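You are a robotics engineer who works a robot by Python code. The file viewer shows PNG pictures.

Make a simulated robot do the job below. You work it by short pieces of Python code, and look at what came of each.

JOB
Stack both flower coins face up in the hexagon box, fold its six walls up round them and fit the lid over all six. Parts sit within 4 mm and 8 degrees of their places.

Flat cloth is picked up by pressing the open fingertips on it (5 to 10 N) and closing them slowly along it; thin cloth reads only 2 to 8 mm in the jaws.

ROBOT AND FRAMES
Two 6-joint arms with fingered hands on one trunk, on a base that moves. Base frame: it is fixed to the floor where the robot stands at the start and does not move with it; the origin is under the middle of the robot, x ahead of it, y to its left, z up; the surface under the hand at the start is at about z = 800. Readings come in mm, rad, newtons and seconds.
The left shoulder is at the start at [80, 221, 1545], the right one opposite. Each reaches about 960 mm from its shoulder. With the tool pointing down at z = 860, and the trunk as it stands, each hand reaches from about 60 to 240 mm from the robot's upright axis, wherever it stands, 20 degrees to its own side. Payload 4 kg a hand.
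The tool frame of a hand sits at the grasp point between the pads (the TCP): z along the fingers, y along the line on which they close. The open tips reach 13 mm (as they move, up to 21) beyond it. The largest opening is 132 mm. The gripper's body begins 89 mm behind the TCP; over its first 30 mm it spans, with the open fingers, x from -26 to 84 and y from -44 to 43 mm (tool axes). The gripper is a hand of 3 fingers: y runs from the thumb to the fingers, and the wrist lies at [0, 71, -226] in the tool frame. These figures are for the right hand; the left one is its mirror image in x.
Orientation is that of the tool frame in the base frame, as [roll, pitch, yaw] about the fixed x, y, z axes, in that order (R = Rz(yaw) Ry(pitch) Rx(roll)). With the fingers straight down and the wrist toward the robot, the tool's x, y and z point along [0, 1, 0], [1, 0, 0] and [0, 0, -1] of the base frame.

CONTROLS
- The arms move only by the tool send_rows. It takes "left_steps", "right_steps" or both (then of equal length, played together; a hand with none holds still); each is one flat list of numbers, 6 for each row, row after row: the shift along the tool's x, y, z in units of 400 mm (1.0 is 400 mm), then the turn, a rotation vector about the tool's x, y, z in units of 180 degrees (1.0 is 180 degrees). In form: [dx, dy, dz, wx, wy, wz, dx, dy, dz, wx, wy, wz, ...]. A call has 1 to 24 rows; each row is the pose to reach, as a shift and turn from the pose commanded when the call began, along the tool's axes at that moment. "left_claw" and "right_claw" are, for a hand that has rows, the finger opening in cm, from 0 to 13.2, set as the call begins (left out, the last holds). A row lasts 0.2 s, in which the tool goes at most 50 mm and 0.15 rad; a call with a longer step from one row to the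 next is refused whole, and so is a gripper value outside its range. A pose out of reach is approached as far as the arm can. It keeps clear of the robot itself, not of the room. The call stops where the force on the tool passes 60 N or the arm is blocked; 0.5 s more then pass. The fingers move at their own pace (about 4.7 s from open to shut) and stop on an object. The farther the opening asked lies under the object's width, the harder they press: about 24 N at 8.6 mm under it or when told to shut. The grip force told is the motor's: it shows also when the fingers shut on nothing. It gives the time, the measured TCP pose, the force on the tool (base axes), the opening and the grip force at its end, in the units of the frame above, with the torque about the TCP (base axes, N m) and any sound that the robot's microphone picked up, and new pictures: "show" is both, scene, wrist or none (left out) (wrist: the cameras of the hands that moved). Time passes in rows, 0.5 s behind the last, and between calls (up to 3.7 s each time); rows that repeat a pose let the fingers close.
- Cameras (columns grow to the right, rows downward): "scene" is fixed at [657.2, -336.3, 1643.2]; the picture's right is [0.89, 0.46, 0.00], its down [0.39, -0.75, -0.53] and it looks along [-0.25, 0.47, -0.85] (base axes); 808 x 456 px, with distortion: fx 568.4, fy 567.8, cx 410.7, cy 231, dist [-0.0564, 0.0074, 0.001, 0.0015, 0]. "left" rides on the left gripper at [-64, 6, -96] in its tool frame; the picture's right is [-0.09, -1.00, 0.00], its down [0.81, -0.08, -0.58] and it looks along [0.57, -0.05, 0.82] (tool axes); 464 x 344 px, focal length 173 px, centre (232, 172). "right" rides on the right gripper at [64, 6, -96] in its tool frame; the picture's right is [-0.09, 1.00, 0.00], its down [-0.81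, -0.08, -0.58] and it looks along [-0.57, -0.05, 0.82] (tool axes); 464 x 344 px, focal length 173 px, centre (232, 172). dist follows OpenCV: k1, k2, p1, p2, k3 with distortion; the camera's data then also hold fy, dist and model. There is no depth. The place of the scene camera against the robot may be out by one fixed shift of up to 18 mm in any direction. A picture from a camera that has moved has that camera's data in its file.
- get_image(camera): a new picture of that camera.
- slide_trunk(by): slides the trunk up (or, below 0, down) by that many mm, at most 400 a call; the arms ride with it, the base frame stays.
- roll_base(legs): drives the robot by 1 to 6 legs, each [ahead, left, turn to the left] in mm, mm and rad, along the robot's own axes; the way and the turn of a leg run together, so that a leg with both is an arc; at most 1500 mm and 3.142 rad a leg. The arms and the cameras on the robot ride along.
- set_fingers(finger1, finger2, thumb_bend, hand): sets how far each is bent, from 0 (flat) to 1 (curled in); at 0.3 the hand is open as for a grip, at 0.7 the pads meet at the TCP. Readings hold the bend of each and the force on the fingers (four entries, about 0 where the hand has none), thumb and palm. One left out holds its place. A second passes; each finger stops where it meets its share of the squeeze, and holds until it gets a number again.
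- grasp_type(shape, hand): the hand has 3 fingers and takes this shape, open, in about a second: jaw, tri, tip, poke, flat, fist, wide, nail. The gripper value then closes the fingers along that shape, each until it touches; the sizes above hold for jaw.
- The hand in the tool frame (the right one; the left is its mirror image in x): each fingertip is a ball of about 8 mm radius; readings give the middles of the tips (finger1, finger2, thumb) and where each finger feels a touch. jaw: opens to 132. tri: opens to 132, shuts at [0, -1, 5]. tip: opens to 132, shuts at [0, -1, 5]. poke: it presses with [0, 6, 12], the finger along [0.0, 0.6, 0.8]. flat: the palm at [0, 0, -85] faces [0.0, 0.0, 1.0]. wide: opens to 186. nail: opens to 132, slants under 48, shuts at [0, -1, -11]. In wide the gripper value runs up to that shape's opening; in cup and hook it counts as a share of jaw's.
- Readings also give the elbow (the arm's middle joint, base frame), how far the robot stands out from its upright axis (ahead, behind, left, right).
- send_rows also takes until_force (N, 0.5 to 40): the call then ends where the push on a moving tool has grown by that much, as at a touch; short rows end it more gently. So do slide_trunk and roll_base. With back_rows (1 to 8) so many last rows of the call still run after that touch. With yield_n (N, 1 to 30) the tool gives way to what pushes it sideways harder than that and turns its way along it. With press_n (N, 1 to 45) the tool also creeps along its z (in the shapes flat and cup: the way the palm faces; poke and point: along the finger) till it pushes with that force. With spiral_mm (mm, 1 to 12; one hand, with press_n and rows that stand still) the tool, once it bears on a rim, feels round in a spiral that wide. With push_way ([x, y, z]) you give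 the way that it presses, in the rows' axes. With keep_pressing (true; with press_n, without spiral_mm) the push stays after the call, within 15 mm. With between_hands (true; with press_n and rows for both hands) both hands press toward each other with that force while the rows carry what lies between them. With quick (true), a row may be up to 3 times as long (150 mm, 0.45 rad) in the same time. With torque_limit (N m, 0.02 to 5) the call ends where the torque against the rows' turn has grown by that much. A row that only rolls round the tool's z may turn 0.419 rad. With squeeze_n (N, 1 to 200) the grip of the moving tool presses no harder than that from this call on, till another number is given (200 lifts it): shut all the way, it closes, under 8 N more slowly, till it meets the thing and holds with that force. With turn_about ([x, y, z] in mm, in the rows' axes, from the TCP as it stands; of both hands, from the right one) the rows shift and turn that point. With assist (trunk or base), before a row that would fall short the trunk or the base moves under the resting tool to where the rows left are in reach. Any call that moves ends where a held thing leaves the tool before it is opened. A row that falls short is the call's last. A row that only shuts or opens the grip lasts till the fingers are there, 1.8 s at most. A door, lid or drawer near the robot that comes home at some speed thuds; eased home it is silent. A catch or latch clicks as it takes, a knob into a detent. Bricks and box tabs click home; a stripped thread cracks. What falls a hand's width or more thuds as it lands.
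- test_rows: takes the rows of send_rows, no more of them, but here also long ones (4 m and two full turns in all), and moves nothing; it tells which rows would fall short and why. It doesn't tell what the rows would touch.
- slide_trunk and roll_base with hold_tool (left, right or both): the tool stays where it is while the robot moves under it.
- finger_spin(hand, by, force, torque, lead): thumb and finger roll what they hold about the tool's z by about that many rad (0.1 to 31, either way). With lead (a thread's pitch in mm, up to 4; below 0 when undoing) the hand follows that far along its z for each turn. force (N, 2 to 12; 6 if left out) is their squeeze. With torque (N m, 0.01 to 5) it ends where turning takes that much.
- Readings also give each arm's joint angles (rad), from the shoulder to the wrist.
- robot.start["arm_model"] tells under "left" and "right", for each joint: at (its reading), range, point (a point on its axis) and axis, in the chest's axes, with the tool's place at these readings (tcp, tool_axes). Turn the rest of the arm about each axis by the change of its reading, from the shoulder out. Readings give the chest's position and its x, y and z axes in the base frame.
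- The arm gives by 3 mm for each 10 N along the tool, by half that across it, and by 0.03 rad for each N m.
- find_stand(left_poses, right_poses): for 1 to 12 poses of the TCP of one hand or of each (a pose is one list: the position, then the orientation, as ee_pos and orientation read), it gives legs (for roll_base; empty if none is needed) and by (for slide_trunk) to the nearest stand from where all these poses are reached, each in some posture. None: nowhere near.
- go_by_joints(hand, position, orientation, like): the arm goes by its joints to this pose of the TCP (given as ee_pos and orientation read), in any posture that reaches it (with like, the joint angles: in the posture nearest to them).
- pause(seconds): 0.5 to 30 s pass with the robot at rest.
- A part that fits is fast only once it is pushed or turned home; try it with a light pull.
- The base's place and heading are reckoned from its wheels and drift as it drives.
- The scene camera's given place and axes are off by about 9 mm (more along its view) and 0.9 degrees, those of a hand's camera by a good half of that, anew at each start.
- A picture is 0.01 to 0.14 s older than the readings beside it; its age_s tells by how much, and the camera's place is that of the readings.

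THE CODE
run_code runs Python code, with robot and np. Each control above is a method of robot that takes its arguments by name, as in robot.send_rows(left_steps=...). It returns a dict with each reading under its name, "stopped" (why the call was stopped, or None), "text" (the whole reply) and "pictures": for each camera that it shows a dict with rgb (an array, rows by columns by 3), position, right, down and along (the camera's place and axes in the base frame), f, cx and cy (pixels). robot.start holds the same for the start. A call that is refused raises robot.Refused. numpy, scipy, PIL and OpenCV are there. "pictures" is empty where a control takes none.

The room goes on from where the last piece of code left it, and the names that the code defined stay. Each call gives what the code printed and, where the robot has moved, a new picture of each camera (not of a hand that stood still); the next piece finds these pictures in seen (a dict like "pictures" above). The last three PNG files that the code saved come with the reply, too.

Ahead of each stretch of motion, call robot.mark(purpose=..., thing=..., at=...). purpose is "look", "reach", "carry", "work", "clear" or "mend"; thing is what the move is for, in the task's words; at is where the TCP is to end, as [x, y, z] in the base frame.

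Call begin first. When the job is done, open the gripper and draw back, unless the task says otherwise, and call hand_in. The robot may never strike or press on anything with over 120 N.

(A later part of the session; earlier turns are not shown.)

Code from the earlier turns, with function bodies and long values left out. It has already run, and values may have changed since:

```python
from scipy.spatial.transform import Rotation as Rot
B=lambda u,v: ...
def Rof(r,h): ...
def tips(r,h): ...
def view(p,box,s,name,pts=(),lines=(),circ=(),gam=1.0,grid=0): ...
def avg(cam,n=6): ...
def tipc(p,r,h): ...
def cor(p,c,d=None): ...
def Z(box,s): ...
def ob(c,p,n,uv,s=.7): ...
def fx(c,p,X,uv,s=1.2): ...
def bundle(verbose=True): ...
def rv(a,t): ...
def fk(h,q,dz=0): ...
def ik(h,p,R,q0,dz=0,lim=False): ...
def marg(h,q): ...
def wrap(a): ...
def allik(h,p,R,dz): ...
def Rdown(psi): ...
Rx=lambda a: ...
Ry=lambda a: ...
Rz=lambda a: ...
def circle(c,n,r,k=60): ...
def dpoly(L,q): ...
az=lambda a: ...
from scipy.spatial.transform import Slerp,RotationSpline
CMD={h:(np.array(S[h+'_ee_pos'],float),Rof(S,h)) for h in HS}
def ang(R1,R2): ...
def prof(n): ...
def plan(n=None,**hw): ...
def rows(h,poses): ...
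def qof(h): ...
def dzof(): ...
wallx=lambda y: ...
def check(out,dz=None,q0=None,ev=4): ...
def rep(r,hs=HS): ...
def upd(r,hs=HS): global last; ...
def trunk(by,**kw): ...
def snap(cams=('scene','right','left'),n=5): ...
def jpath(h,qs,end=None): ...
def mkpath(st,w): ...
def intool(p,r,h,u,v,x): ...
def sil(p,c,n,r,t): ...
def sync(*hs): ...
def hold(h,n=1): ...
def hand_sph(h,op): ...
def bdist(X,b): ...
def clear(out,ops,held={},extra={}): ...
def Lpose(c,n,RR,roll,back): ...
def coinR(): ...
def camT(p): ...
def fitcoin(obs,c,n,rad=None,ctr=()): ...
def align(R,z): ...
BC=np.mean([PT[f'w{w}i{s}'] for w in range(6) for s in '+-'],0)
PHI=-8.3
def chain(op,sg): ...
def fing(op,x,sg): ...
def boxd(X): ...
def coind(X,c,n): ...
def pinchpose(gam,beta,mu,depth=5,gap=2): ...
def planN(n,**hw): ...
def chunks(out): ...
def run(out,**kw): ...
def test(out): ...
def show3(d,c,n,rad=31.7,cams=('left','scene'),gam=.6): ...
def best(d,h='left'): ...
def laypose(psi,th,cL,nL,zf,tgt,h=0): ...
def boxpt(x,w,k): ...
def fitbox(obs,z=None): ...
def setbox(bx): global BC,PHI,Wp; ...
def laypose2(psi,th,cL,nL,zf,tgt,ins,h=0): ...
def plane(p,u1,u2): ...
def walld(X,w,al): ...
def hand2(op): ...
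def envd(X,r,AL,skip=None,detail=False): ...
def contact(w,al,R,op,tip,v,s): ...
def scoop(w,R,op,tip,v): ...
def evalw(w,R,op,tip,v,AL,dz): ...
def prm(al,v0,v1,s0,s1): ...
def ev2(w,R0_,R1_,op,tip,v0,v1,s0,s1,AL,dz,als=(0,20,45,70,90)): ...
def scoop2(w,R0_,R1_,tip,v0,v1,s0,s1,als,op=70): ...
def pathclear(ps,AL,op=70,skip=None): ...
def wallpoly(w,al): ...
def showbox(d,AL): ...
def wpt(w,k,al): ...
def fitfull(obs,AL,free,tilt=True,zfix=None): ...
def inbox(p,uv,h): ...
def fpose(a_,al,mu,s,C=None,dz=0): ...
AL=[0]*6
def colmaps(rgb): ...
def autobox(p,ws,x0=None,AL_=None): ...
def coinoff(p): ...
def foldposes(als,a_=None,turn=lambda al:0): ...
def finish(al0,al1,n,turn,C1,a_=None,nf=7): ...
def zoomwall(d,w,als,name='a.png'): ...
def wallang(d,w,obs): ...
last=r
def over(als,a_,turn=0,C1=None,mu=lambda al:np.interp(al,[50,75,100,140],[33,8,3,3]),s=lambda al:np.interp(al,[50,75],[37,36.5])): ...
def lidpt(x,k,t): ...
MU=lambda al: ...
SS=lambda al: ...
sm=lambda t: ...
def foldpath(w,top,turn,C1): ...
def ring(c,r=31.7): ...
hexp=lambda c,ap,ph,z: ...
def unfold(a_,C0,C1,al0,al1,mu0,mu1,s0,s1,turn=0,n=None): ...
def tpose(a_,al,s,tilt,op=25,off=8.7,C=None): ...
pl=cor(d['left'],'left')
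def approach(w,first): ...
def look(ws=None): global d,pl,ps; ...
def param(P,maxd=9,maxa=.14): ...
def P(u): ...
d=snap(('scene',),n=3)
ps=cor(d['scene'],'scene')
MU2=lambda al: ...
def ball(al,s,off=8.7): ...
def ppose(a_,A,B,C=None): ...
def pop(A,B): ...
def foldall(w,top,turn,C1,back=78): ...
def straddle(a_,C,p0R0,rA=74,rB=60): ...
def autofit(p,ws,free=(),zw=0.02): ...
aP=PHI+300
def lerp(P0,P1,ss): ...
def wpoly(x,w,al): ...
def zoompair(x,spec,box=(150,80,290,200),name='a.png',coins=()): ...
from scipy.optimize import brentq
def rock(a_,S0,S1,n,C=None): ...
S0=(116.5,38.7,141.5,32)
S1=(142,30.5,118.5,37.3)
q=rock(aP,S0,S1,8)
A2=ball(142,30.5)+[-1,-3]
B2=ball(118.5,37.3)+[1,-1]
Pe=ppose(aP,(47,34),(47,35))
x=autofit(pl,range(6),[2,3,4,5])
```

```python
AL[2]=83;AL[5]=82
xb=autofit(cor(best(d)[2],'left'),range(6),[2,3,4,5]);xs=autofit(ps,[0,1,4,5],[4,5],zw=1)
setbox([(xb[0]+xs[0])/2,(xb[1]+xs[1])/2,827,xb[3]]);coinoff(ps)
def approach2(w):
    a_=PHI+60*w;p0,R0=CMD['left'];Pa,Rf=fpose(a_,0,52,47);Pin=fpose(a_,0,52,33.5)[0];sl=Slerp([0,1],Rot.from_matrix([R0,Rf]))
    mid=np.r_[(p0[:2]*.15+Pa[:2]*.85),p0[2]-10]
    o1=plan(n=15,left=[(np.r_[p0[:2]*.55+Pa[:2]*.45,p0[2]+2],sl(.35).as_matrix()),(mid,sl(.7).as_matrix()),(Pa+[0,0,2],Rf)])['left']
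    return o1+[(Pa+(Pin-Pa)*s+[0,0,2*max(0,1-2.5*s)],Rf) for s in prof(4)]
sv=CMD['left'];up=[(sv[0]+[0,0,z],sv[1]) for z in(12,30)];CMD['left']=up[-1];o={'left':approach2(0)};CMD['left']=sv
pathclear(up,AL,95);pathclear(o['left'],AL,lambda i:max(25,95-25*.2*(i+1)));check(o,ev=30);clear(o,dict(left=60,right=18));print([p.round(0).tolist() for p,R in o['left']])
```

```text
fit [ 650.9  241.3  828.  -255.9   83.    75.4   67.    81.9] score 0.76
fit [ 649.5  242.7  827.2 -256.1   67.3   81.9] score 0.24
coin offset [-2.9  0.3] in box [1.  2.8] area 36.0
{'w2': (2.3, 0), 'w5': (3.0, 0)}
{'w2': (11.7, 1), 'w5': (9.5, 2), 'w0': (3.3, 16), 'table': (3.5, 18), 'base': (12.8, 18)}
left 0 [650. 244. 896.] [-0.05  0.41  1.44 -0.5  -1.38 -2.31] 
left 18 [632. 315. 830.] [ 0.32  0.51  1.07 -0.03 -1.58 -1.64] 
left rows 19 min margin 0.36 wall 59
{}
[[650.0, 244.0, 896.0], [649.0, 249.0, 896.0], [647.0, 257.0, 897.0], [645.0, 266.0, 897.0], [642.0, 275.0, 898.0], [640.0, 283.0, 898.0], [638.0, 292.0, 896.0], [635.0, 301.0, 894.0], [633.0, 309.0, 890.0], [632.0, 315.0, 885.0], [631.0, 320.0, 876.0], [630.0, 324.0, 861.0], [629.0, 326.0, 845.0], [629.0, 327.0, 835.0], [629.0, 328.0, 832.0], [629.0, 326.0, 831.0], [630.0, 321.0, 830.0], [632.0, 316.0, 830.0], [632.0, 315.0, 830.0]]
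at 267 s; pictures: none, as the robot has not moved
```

```python
robot.mark(purpose='reach',thing='fifth wall of the hexagon box',at=o['left'][-1][0].round().tolist())
r=run({'left':up})
if not r['stopped']:r=run(o,left_claw=2.5)
look();xs=autofit(ps,[1,4,5],[4,5],zw=1);xb=autofit(cor(best(d)[2],'left'),[1,2,3],[2,3],zw=.3)
```

```text
t 267.8 stopped: None chest [2.8, -0.5, 1394.3] {}
  left pos [650.9, 241.2, 894.3] err [ 0.1 -1.1 -1.3] 0.002 F [0.2, -0.4, 0.1] open 95.2 grip 0.1 [0.0, 0.0, 0.0, 0.1, 0.1, 0.0] [[-12.1, 54.8, 4.8], [11.8, 54.4, 5.2], [0.5, -55.9, 3.9]]
t 272.2 stopped: None chest [3.8, 0.6, 1394.6] {}
  left pos [631.5, 315.4, 829.6] err [-0.5  0.9 -0.4] 0.003 F [0.6, 0.2, -0.4] open 24.3 grip 0.1 [0.1, 0.1, 0.0, 0.0, 0.0, 0.0] [[-12.1, 20.1, 4.9], [11.5, 20.4, 5.5], [-0.3, -21.4, 4.2]]
snap 60
fit [ 649.3  242.3  827.2 -256.1   67.6   80.8] score 0.34
fit [ 650.2  241.9  828.2 -255.9   83.4   75.5] score 0.72
at 272 s; pictures: scene, left, a.png, b.png
```

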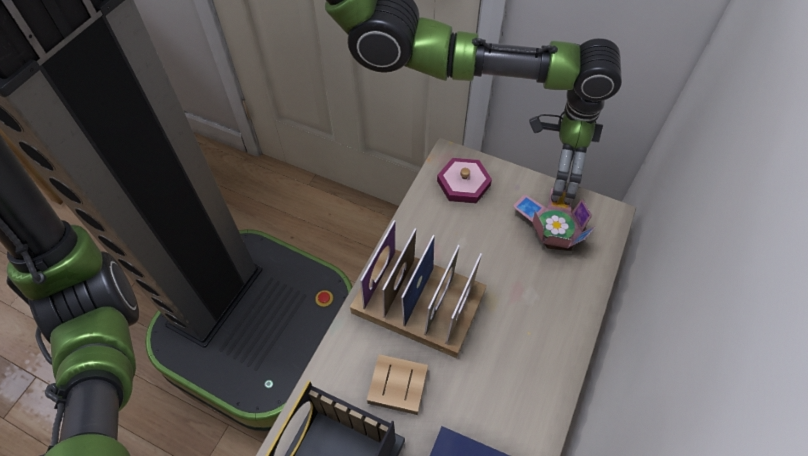

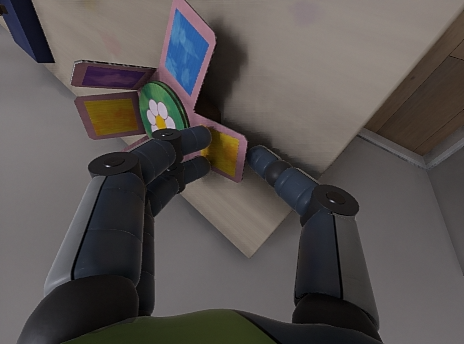

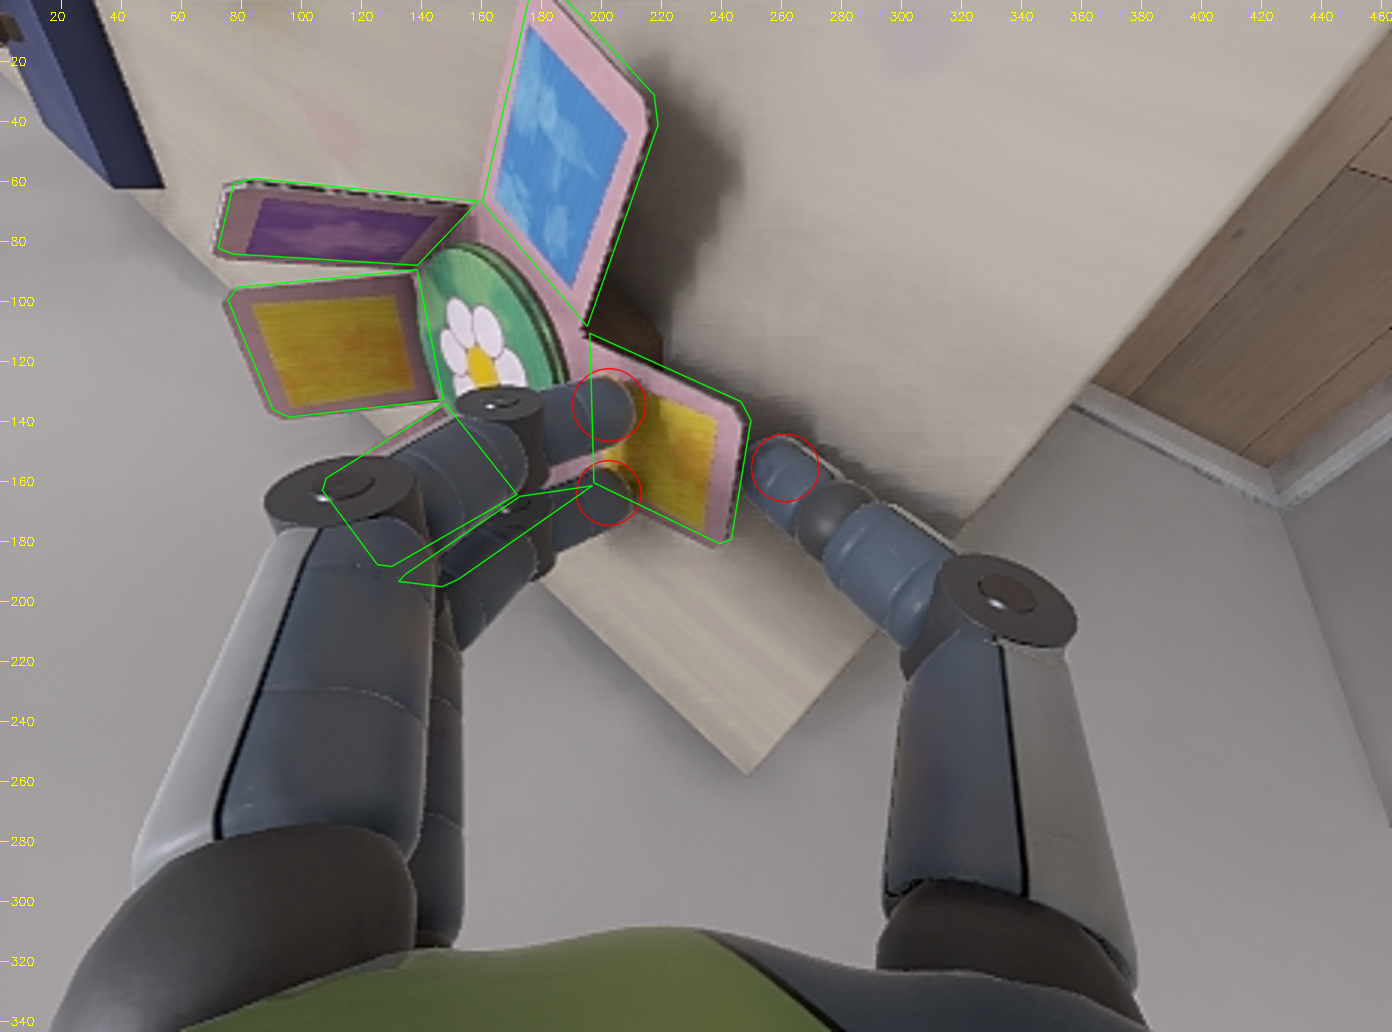

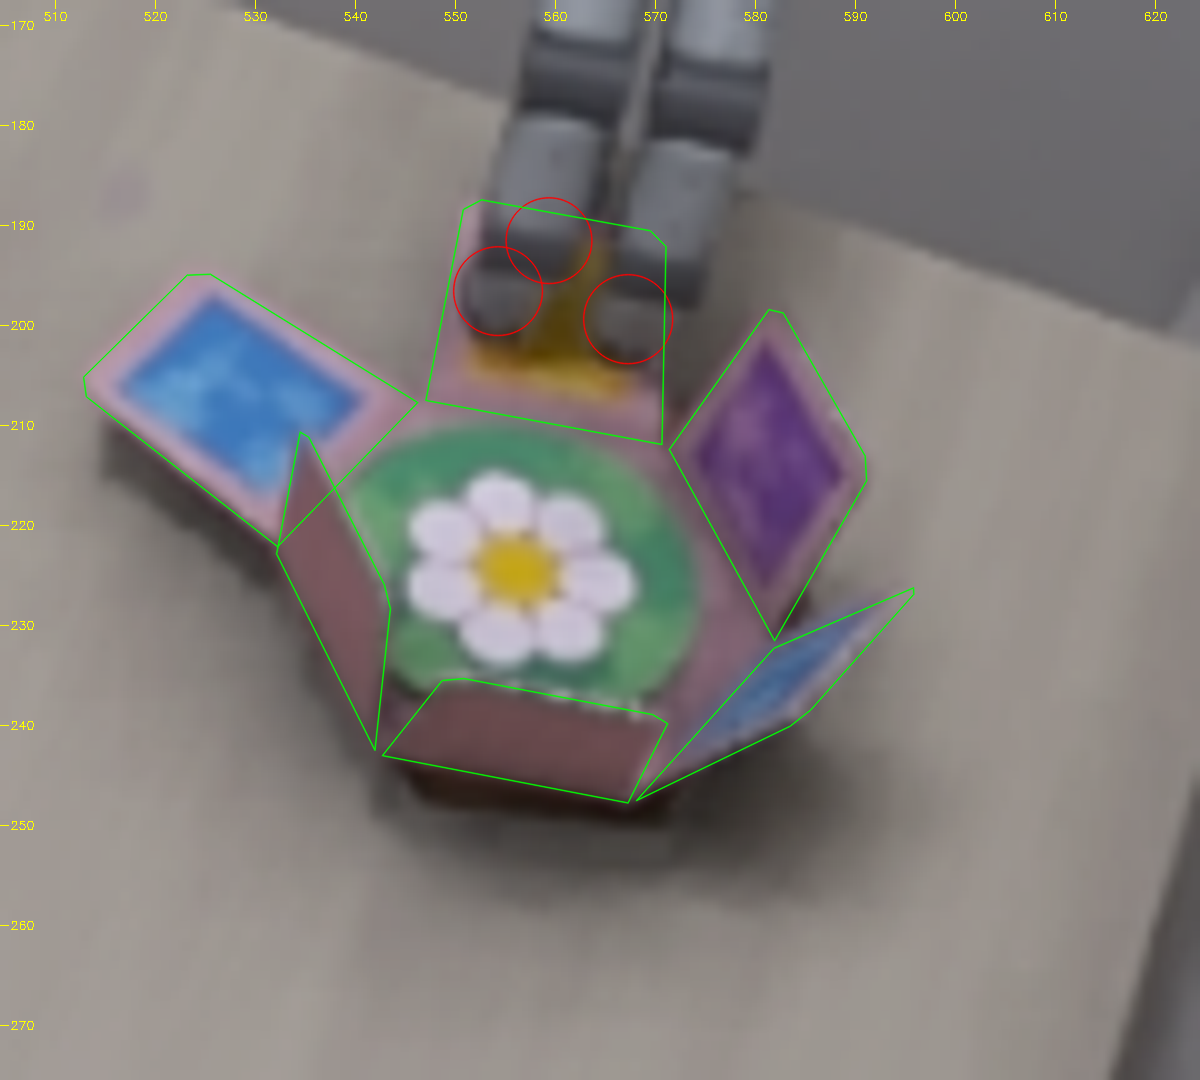

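```python
turn=-58;CN=np.array([652.5,244.,827]);aw=PHI;f1,f2=foldall(0,117,turn,CN);g1,g2,op=straddle(aw+turn,CN,f2[-1],rA=74,rB=63)
pathclear([fpose(aw,al,MU2(al),SS(al)) for al in range(30,118,3)],AL,3,skip=0);clear({'left':f1+f2},dict(left=25,right=18));clear({'left':g1[:8]},dict(left=70,right=18))
robot.mark(purpose='work',thing='fifth wall of the hexagon box',at=f2[-1][0].round().tolist())
r=run({'left':f1[:3]+f1[4:]},left_claw=0,squeeze_n=11)
dm=snap(('scene','left'),n=2);setbox([CN[0],CN[1],827,PHI+turn])
if not r['stopped']:r=run({'left':f2})
if not r['stopped']:
    robot.mark(purpose='reach',thing='the two yellow walls of the hexagon box',at=g2[-1][0].round().tolist())
    r=run({'left':g1},left_claw=op/10);AL[0]=63
look();xb=autofit(cor(best(d)[2],'left'),range(6),[0,2,3,4,5]);xs=autofit(ps,[0,1],[0],zw=1)
```

```text
{'w5': (6.4, 14), 'base': (5.3, 29), 'w2': (6.0, 29), 'w3': (5.6, 29)}
{'l plates': (54, 32), 'l wall': (19, 40)}
{'l wall': (14, 4)}
t 278.1 stopped: None chest [2.5, -0.4, 1394.0] {}
  left pos [667.4, 260.3, 857.6] err [-1.2 -0.4  1.1] 0.004 F [0.0, 0.2, -0.3] open 7.6 grip 11.1 [2.6, 2.6, 0.0, 0.0, 5.2, 0.0] [[-12.6, 8.9, 3.2], [11.8, 9.6, 4.4], [0.3, -4.9, 1.2]]
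snap 61
t 281.7 stopped: None chest [3.0, -0.1, 1394.0] {}
  left pos [684.2, 277.3, 859.3] err [ 0.1  0.5 -0.2] 0.005 F [0.3, -0.1, 0.0] open 7.0 grip 10.8 [2.9, 2.7, 0.0, 0.1, 5.7, 0.1] [[-12.6, 8.9, 3.2], [11.8, 9.6, 4.4], [0.0, -6.1, 0.8]]
t 287.2 stopped: None chest [2.9, -0.3, 1394.0] {}
  left pos [656.9, 248.5, 894.0] err [0.8 0.8 0.9] 0.004 F [0.2, -0.1, 1.0] open 121.4 grip 0.0 [0.1, 0.0, 0.0, 0.1, 0.1, 0.0] [[-12.1, 67.8, 4.6], [12.3, 67.7, 4.8], [-0.6, -69.6, 4.7]]
snap 62
fit [ 652.7  243.7  828.4 -314.1   62.9   82.6   75.2   67.2   81.4] score 0.63
fit [ 651.8  244.5  827.2 -314.    63.2] score 0.37
at 287 s; pictures: scene, left, a.png, b.png
```

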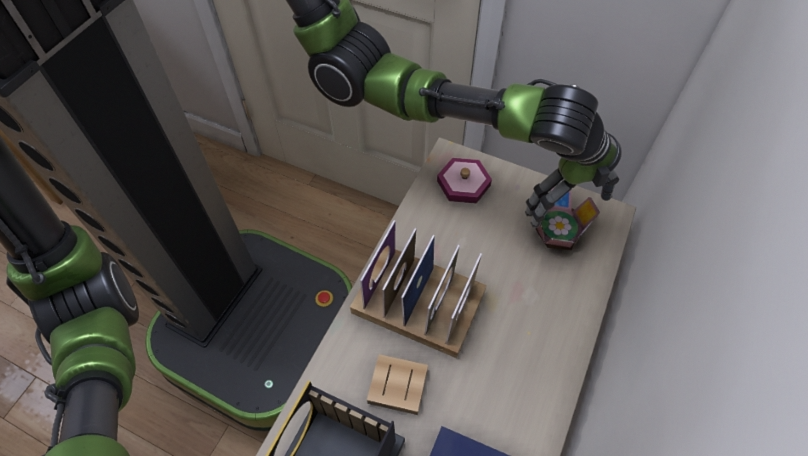

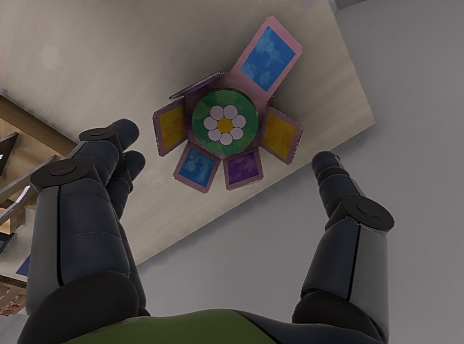

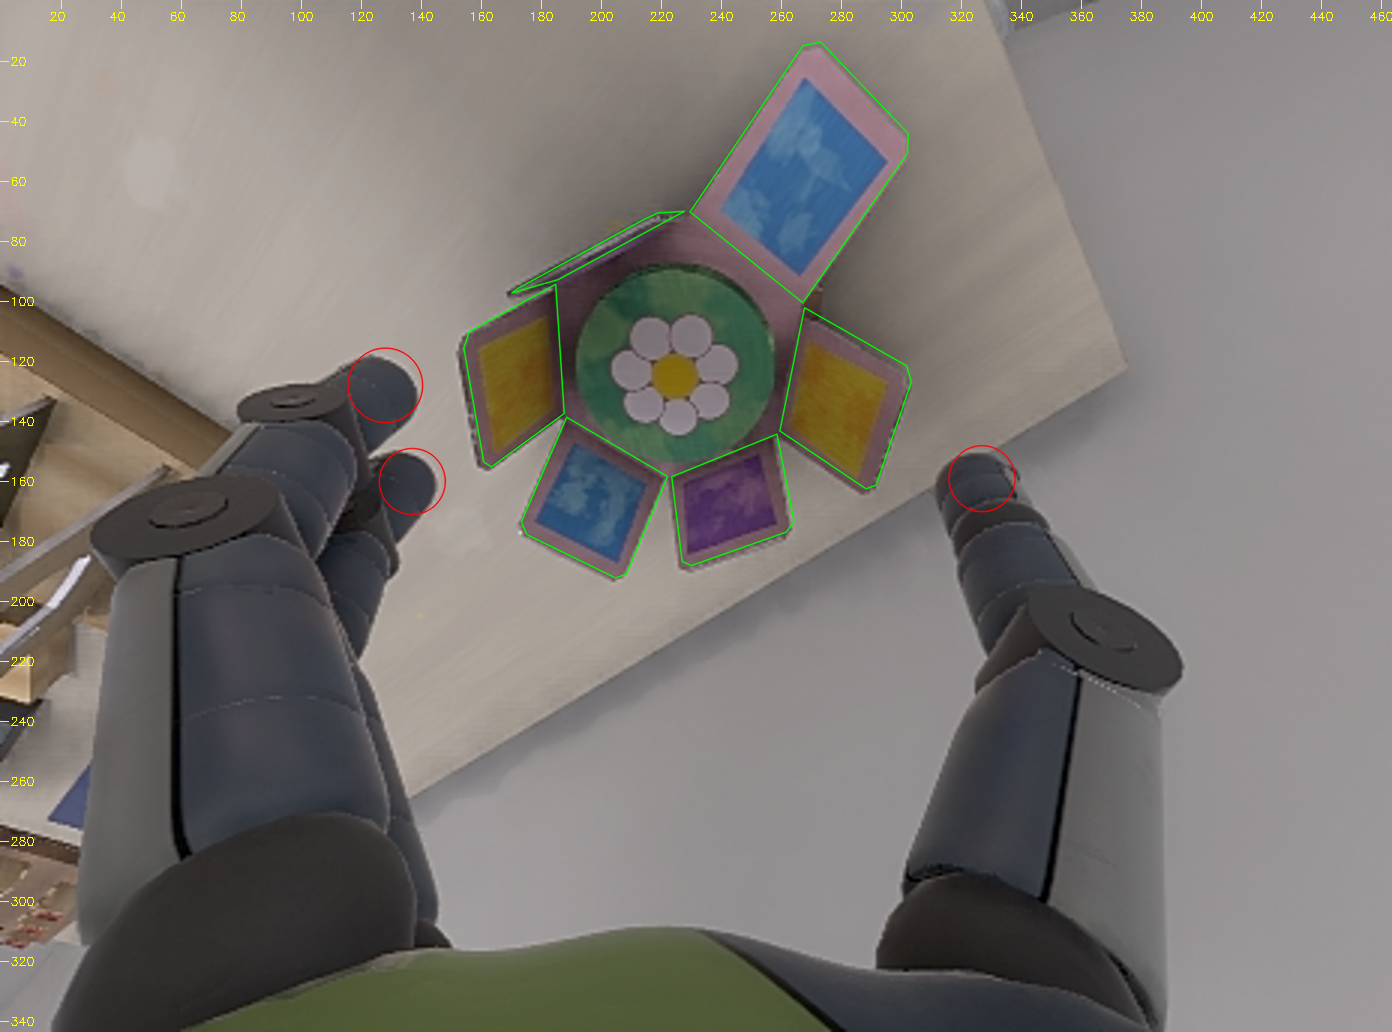

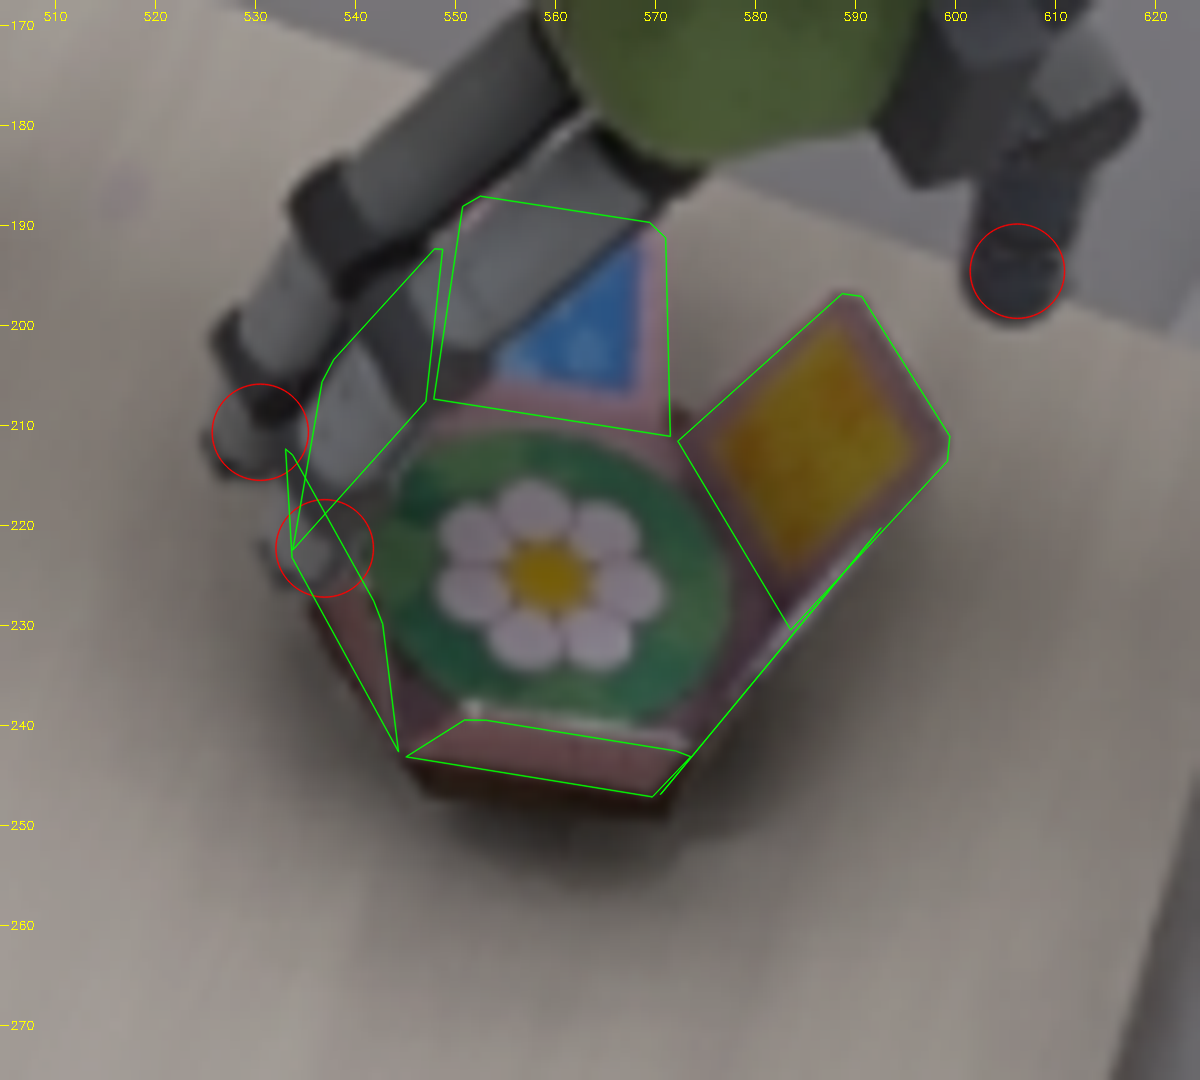

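```python
def squeezeB(wA,rA,rB,alB=144):
    global aP
    aP=PHI+60*wA;Pd=ppose(aP,(rA,37.5),(rB,38.5));Am,Bm=ball(91,39.5),ball(97,39);A1,B1=ball(111,38.5),ball(alB,31)
    q1=[(np.r_[Pd[0][:2],p[2]],R) for p,R in lerp(CMD['left'],Pd,prof(3))];pathclear(q1,AL,last['left_opening'])
    r=run({'left':q1})
    robot.mark(purpose='work',thing=THING,at=ppose(aP,A1,B1)[0].round().tolist())
    if not r['stopped']:r=run({'left':lerp(Pd,ppose(aP,Am,Bm),np.minimum(1,np.arange(1,9)/6))+[ppose(aP,ball(91+20*u,39.5-u),ball(97+(alB-97)*u,39-8*u)) for u in np.arange(1,8)/7]},left_claw=pop(A1,B1)/10)
    if not r['stopped']:r=upd(robot.pause(seconds=3),('left',))
    return r
setbox([652.3,244.1,827,-314]);THING='the two yellow walls of the hexagon box'
r=squeezeB(0,74,63);AL[0]=111;AL[3]=144;look()
x=autofit(pl,[1,4,5]);zoompair(x,[(3,144),(0,111)],coins=[(0,0,5.3)])
```

```text
{'w0': (5.1, 2), 'w3': (3.6, 2)}
t 288.3 stopped: None chest [2.8, -0.2, 1394.0] {}
  left pos [656.2, 247.5, 868.9] err [ 0.3 -0.4 -0.2] 0.007 F [0.2, -0.7, -0.5] open 121.4 grip 0.0 [0.0, 0.1, 0.0, 0.1, 0.0, 0.0] [[-12.1, 67.8, 4.6], [12.3, 67.7, 4.8], [-0.6, -69.6, 4.7]]
t 291.9 stopped: None chest [3.5, -1.9, 1394.5] {}
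  left pos [656.3, 248.3, 863.8] err [0.1 0.1 0.8] 0.002 F [-1.0, -0.1, 2.8] open 33.8 grip 0.6 [1.9, 1.2, 0.0, 0.0, 0.4, 0.0] [[-11.8, 23.9, 5.3], [12.1, 24.0, 5.3], [0.4, -25.8, 4.3]]
t 294.9 stopped: None chest [3.5, -1.9, 1394.5] {}
  left pos [656.3, 248.0, 863.7] err [ 0.1 -0.2  0.7] 0.002 F [-1.1, -0.2, 3.4] open 31.9 grip 0.1 [1.9, 2.0, 0.0, 0.0, 1.2, 0.0] [[-11.8, 23.9, 5.3], [12.1, 23.1, 5.6], [0.4, -25.8, 4.3]]
snap 63
fit [ 647.8  240.2  828.4 -313.8] score 0.67
at 295 s; pictures: scene, left, b.png, a.png
```

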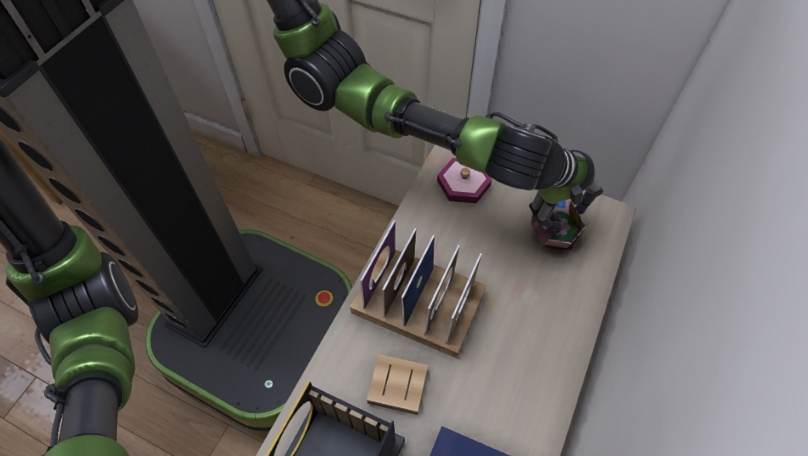

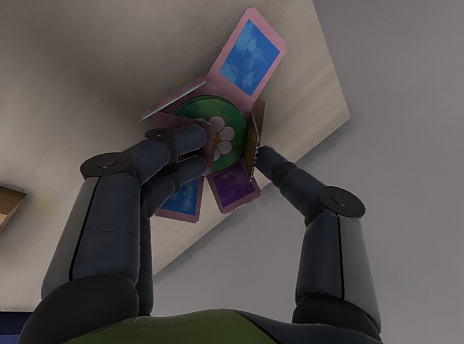

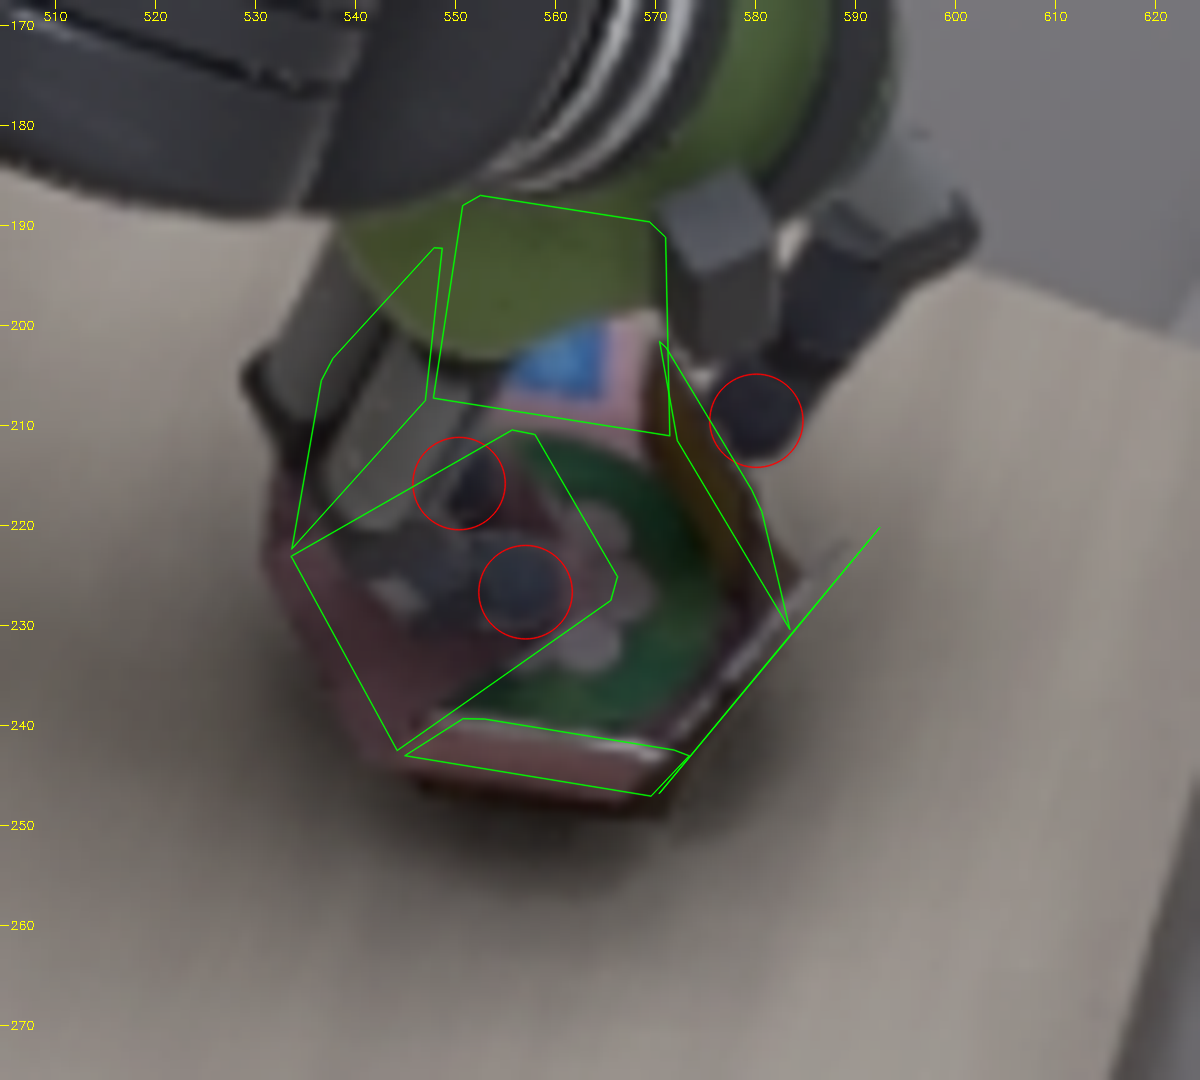

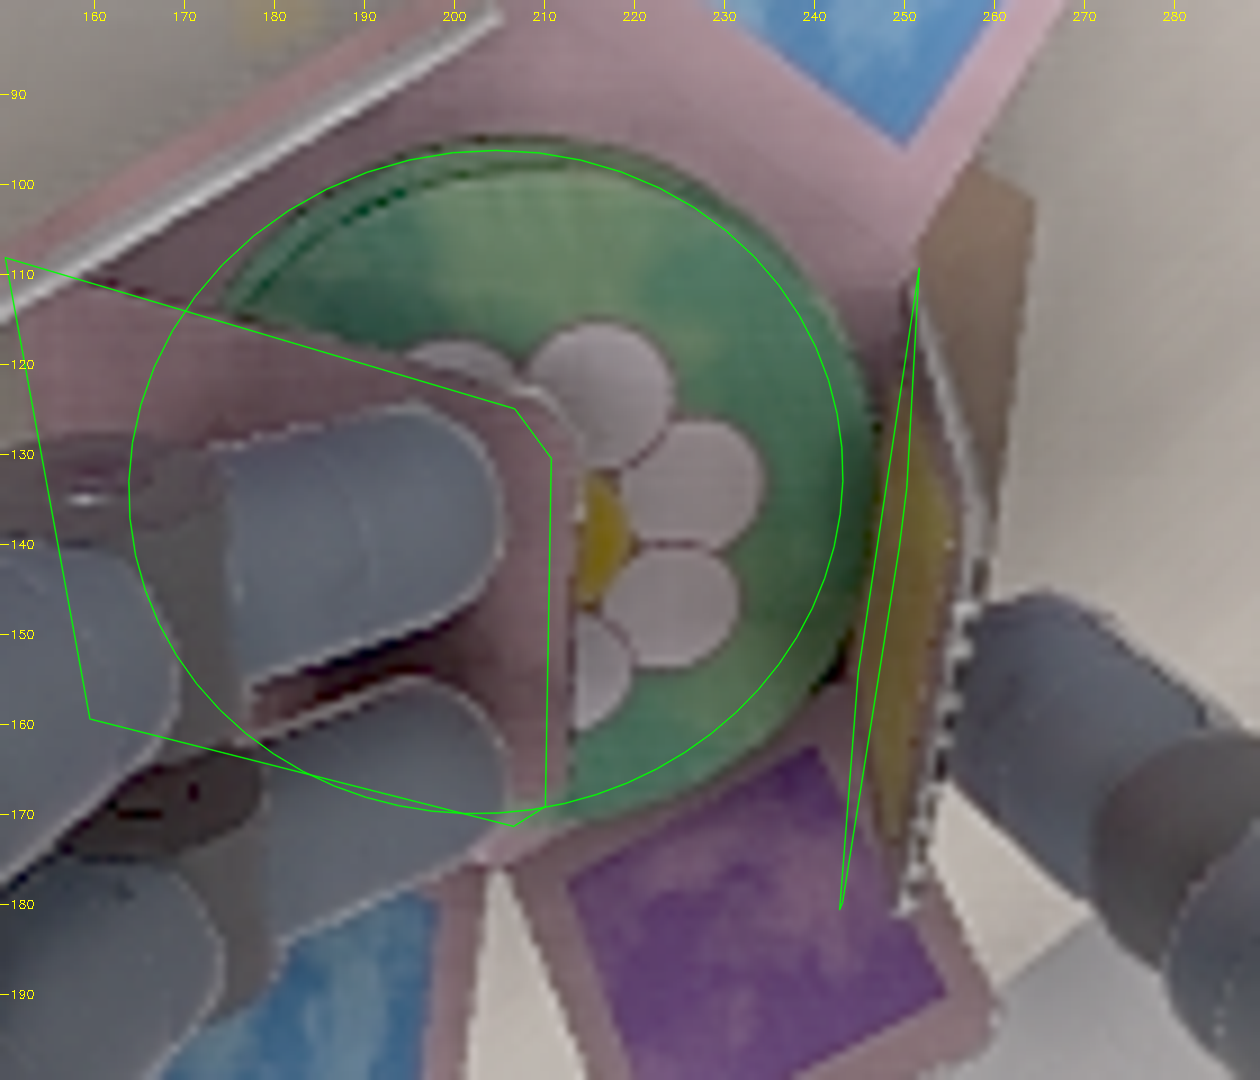

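```python
setbox([648.,240.,827,-314])
S0=(106,38,146,35.5);S1=(147,28,119,37.5)
print(ppose(aP,ball(*S0[:2]),ball(*S0[2:]))[0],CMD['left'][0],pop(ball(*S0[:2]),ball(*S0[2:])))
q=rock(aP,S0,S1,8);check({'left':q},ev=8);clear({'left':q},dict(left=33,right=18));pathclear(q[-1:],[147,0,83,119,67,82],34)
r=upd(robot.pause(seconds=4),('left',))
robot.mark(purpose='work',thing=THING,at=q[-1][0].round().tolist())
r=run({'left':q+[q[-1]]*3});AL[3]=119;AL[0]=146;look()
x=autofit(pl,[1,4,5]);zoompair(x,[(3,119),(0,146)],coins=[(0,0,5.3)],box=(170,80,310,200))
```

```text
[654.847 247.091 863.901] [656.215 248.154 863.021] 34.902048508582084
end corr -1.9
left 0 [655. 247. 864.] [-0.12  0.32  1.42 -0.74 -1.19 -2.14] 
left 7 [646. 238. 861.] [ 0.02  0.51  1.2  -0.3  -1.41 -2.36] 
left rows 8 min margin 0.59 wall 56
{'l wall': (53, 7)}
{'base': (5.9, 0), 'w0': (-1.5, 0), 'w2': (8.1, 0), 'w3': (1.4, 0)}
t 298.9 stopped: None chest [3.6, -1.9, 1394.5] {}
  left pos [656.4, 248.0, 863.6] err [ 0.2 -0.2  0.6] 0.003 F [-1.7, 0.0, 3.2] open 31.7 grip 0.6 [1.9, 1.6, 0.0, 0.1, 1.3, 0.0] [[-11.8, 23.9, 5.3], [12.1, 23.1, 5.6], [0.4, -25.8, 4.3]]
t 301.1 stopped: None chest [3.9, -0.5, 1394.0] {}
  left pos [646.0, 237.1, 861.4] err [ 0.3 -0.5  0.1] 0.004 F [-0.3, 0.1, 1.7] open 36.4 grip 0.7 [0.2, 0.2, 0.0, 0.0, 1.3, 0.1] [[-12.2, 25.9, 4.5], [11.6, 26.0, 5.4], [0.4, -25.8, 4.3]]
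snap 64
fit [ 647.3  239.2  829.3 -314. ] score 0.72
at 301 s; pictures: scene, left, b.png, a.png
```

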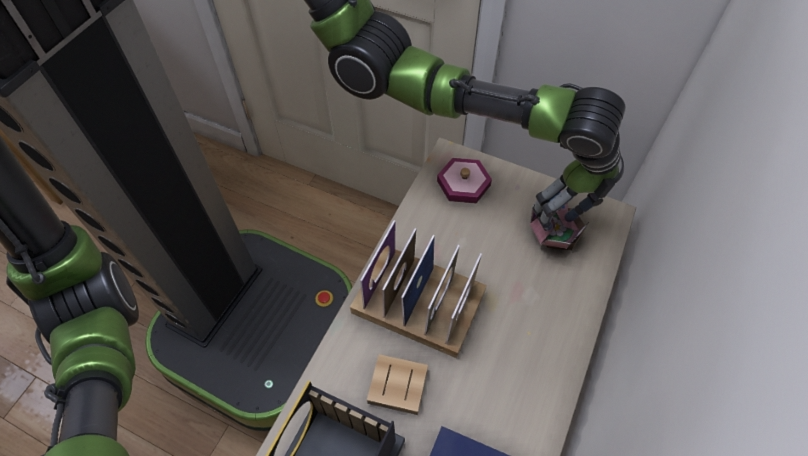

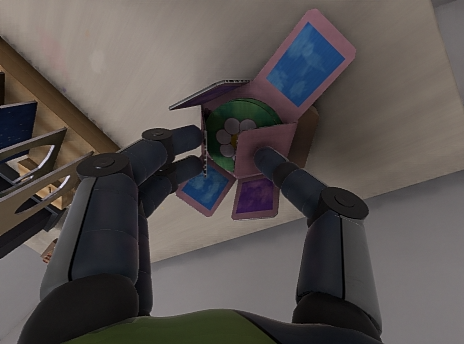

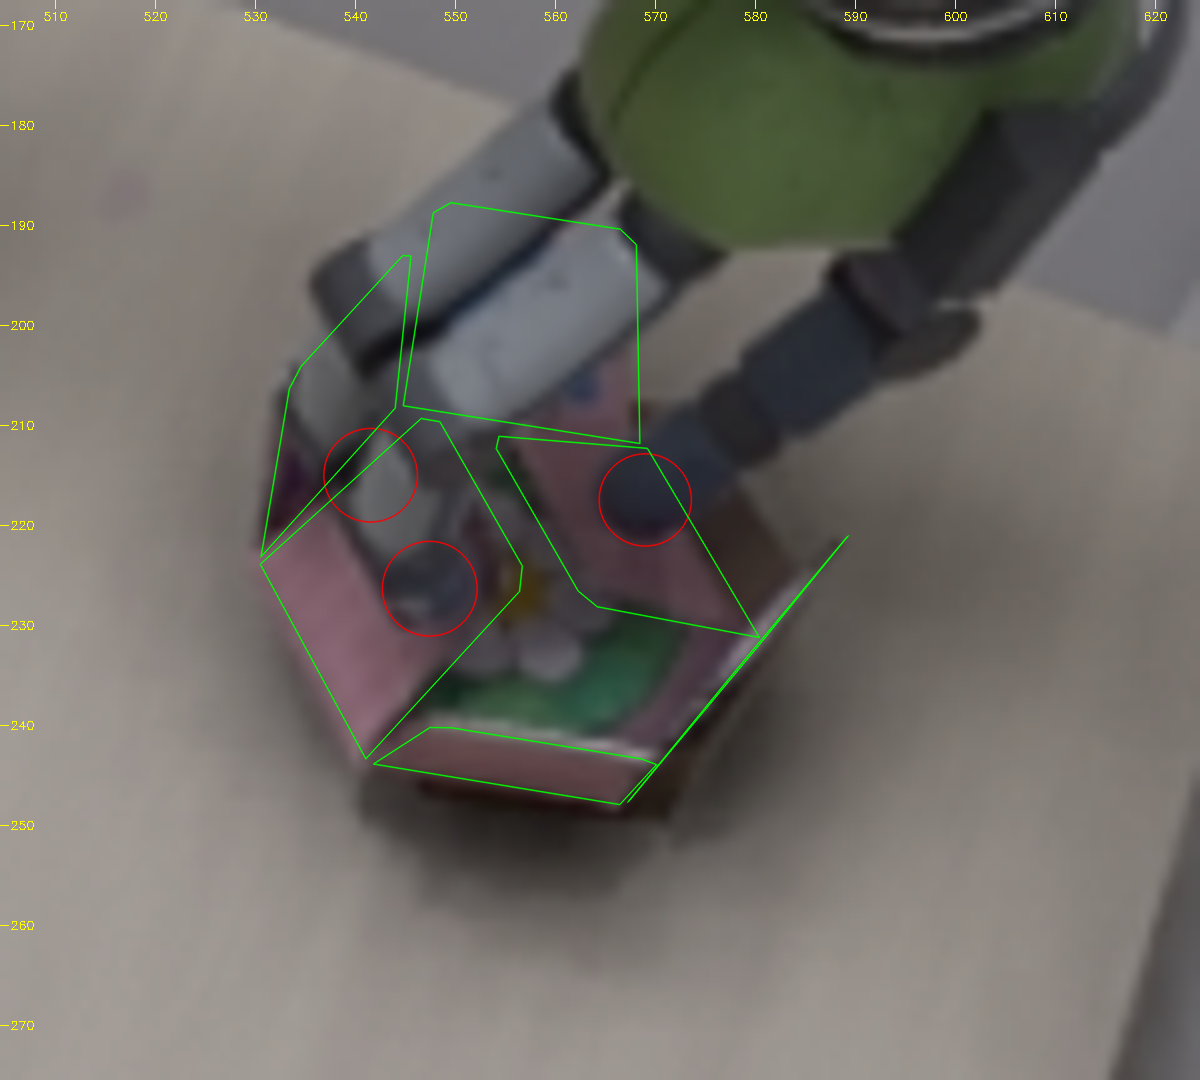

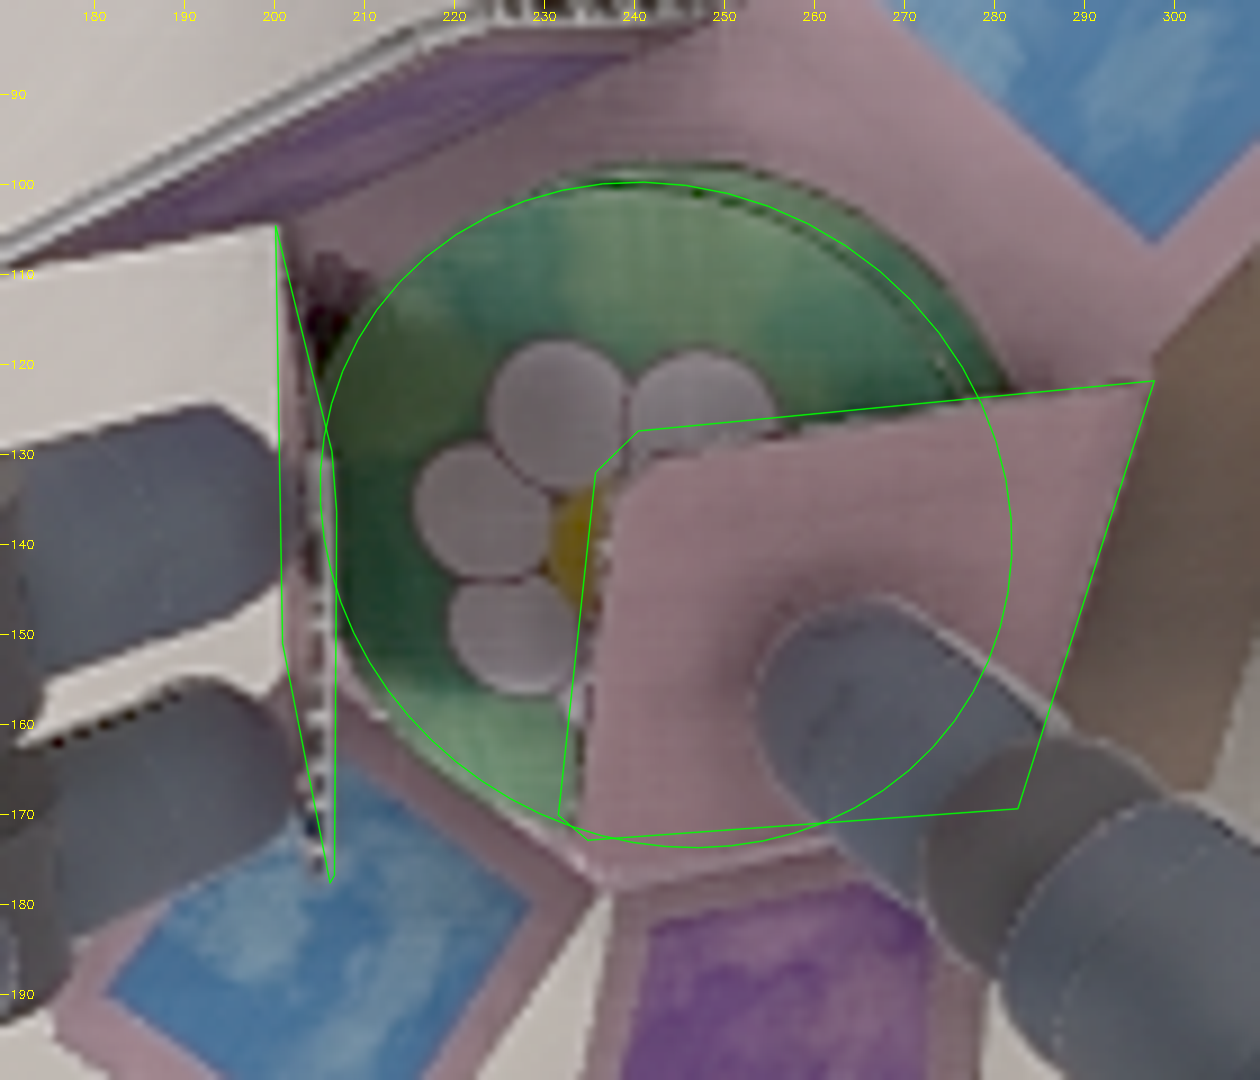

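```python
A2=ball(145.1,28)+[-1.3,-2.6];B2=ball(117.1,37.5)+[1.3,-.3]
r=run({'left':lerp(CMD['left'],ppose(aP,A2,B2),[.5,1])});r=upd(robot.pause(seconds=7),('left',))
look();x=autofit(pl,[1,4,5]);zoompair(x,[(3,116),(0,146)],coins=[(0,0,5.3)],box=(170,80,310,200),name='c.png')
Pe=ppose(aP,(47,33),(47,35),BC+az(aP)*1)
robot.mark(purpose='clear',thing=THING,at=Pe[0].round().tolist())
r=run({'left':lerp(CMD['left'],Pe,np.arange(1,9)/8)},left_claw=9.4)
AL[0]=86;AL[3]=86;look();x=autofit(pl,range(6),[0,2,3,4,5]);zoompair(x,[(0,86),(3,86)],coins=[(0,0,5.3)],box=(155,80,305,200))
```

```text
t 302.0 stopped: None chest [3.8, -0.4, 1394.0] {}
  left pos [646.3, 237.5, 861.3] err [1.4 0.7 1.5] 0.006 F [2.2, 0.6, 5.1] open 37.0 grip 2.0 [0.2, 0.2, 0.0, 0.1, 4.6, 0.1] [[-12.2, 25.9, 4.5], [11.6, 26.0, 5.4], [0.4, -26.1, 2.8]]
t 309.0 stopped: None chest [3.8, -0.5, 1394.0] {}
  left pos [645.1, 237.3, 861.2] err [0.2 0.5 1.4] 0.004 F [1.4, 0.9, 3.6] open 31.7 grip 1.1 [0.5, 0.6, 0.0, 0.0, 3.7, 0.0] [[-12.7, 22.7, 5.1], [12.4, 22.9, 4.9], [0.1, -25.4, 4.2]]
snap 65
fit [ 646.2  236.7  828.7 -314. ] score 0.71
t 311.1 stopped: None chest [4.0, -0.6, 1394.0] {}
  left pos [647.8, 240.7, 865.4] err [-0.8  0.1  0.3] 0.003 F [0.6, -0.2, -0.5] open 94.4 grip 0.2 [0.0, 0.0, 0.0, 0.0, 0.0, 0.1] [[-11.5, 54.7, 4.7], [12.0, 53.8, 6.0], [0.6, -55.9, 3.8]]
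snap 66
fit [ 646.3  238.1  827.6 -313.9   85.1   82.5   88.4   66.8   81.6] score 0.60
at 311 s; pictures: scene, left, c.png, b.png, a.png
```

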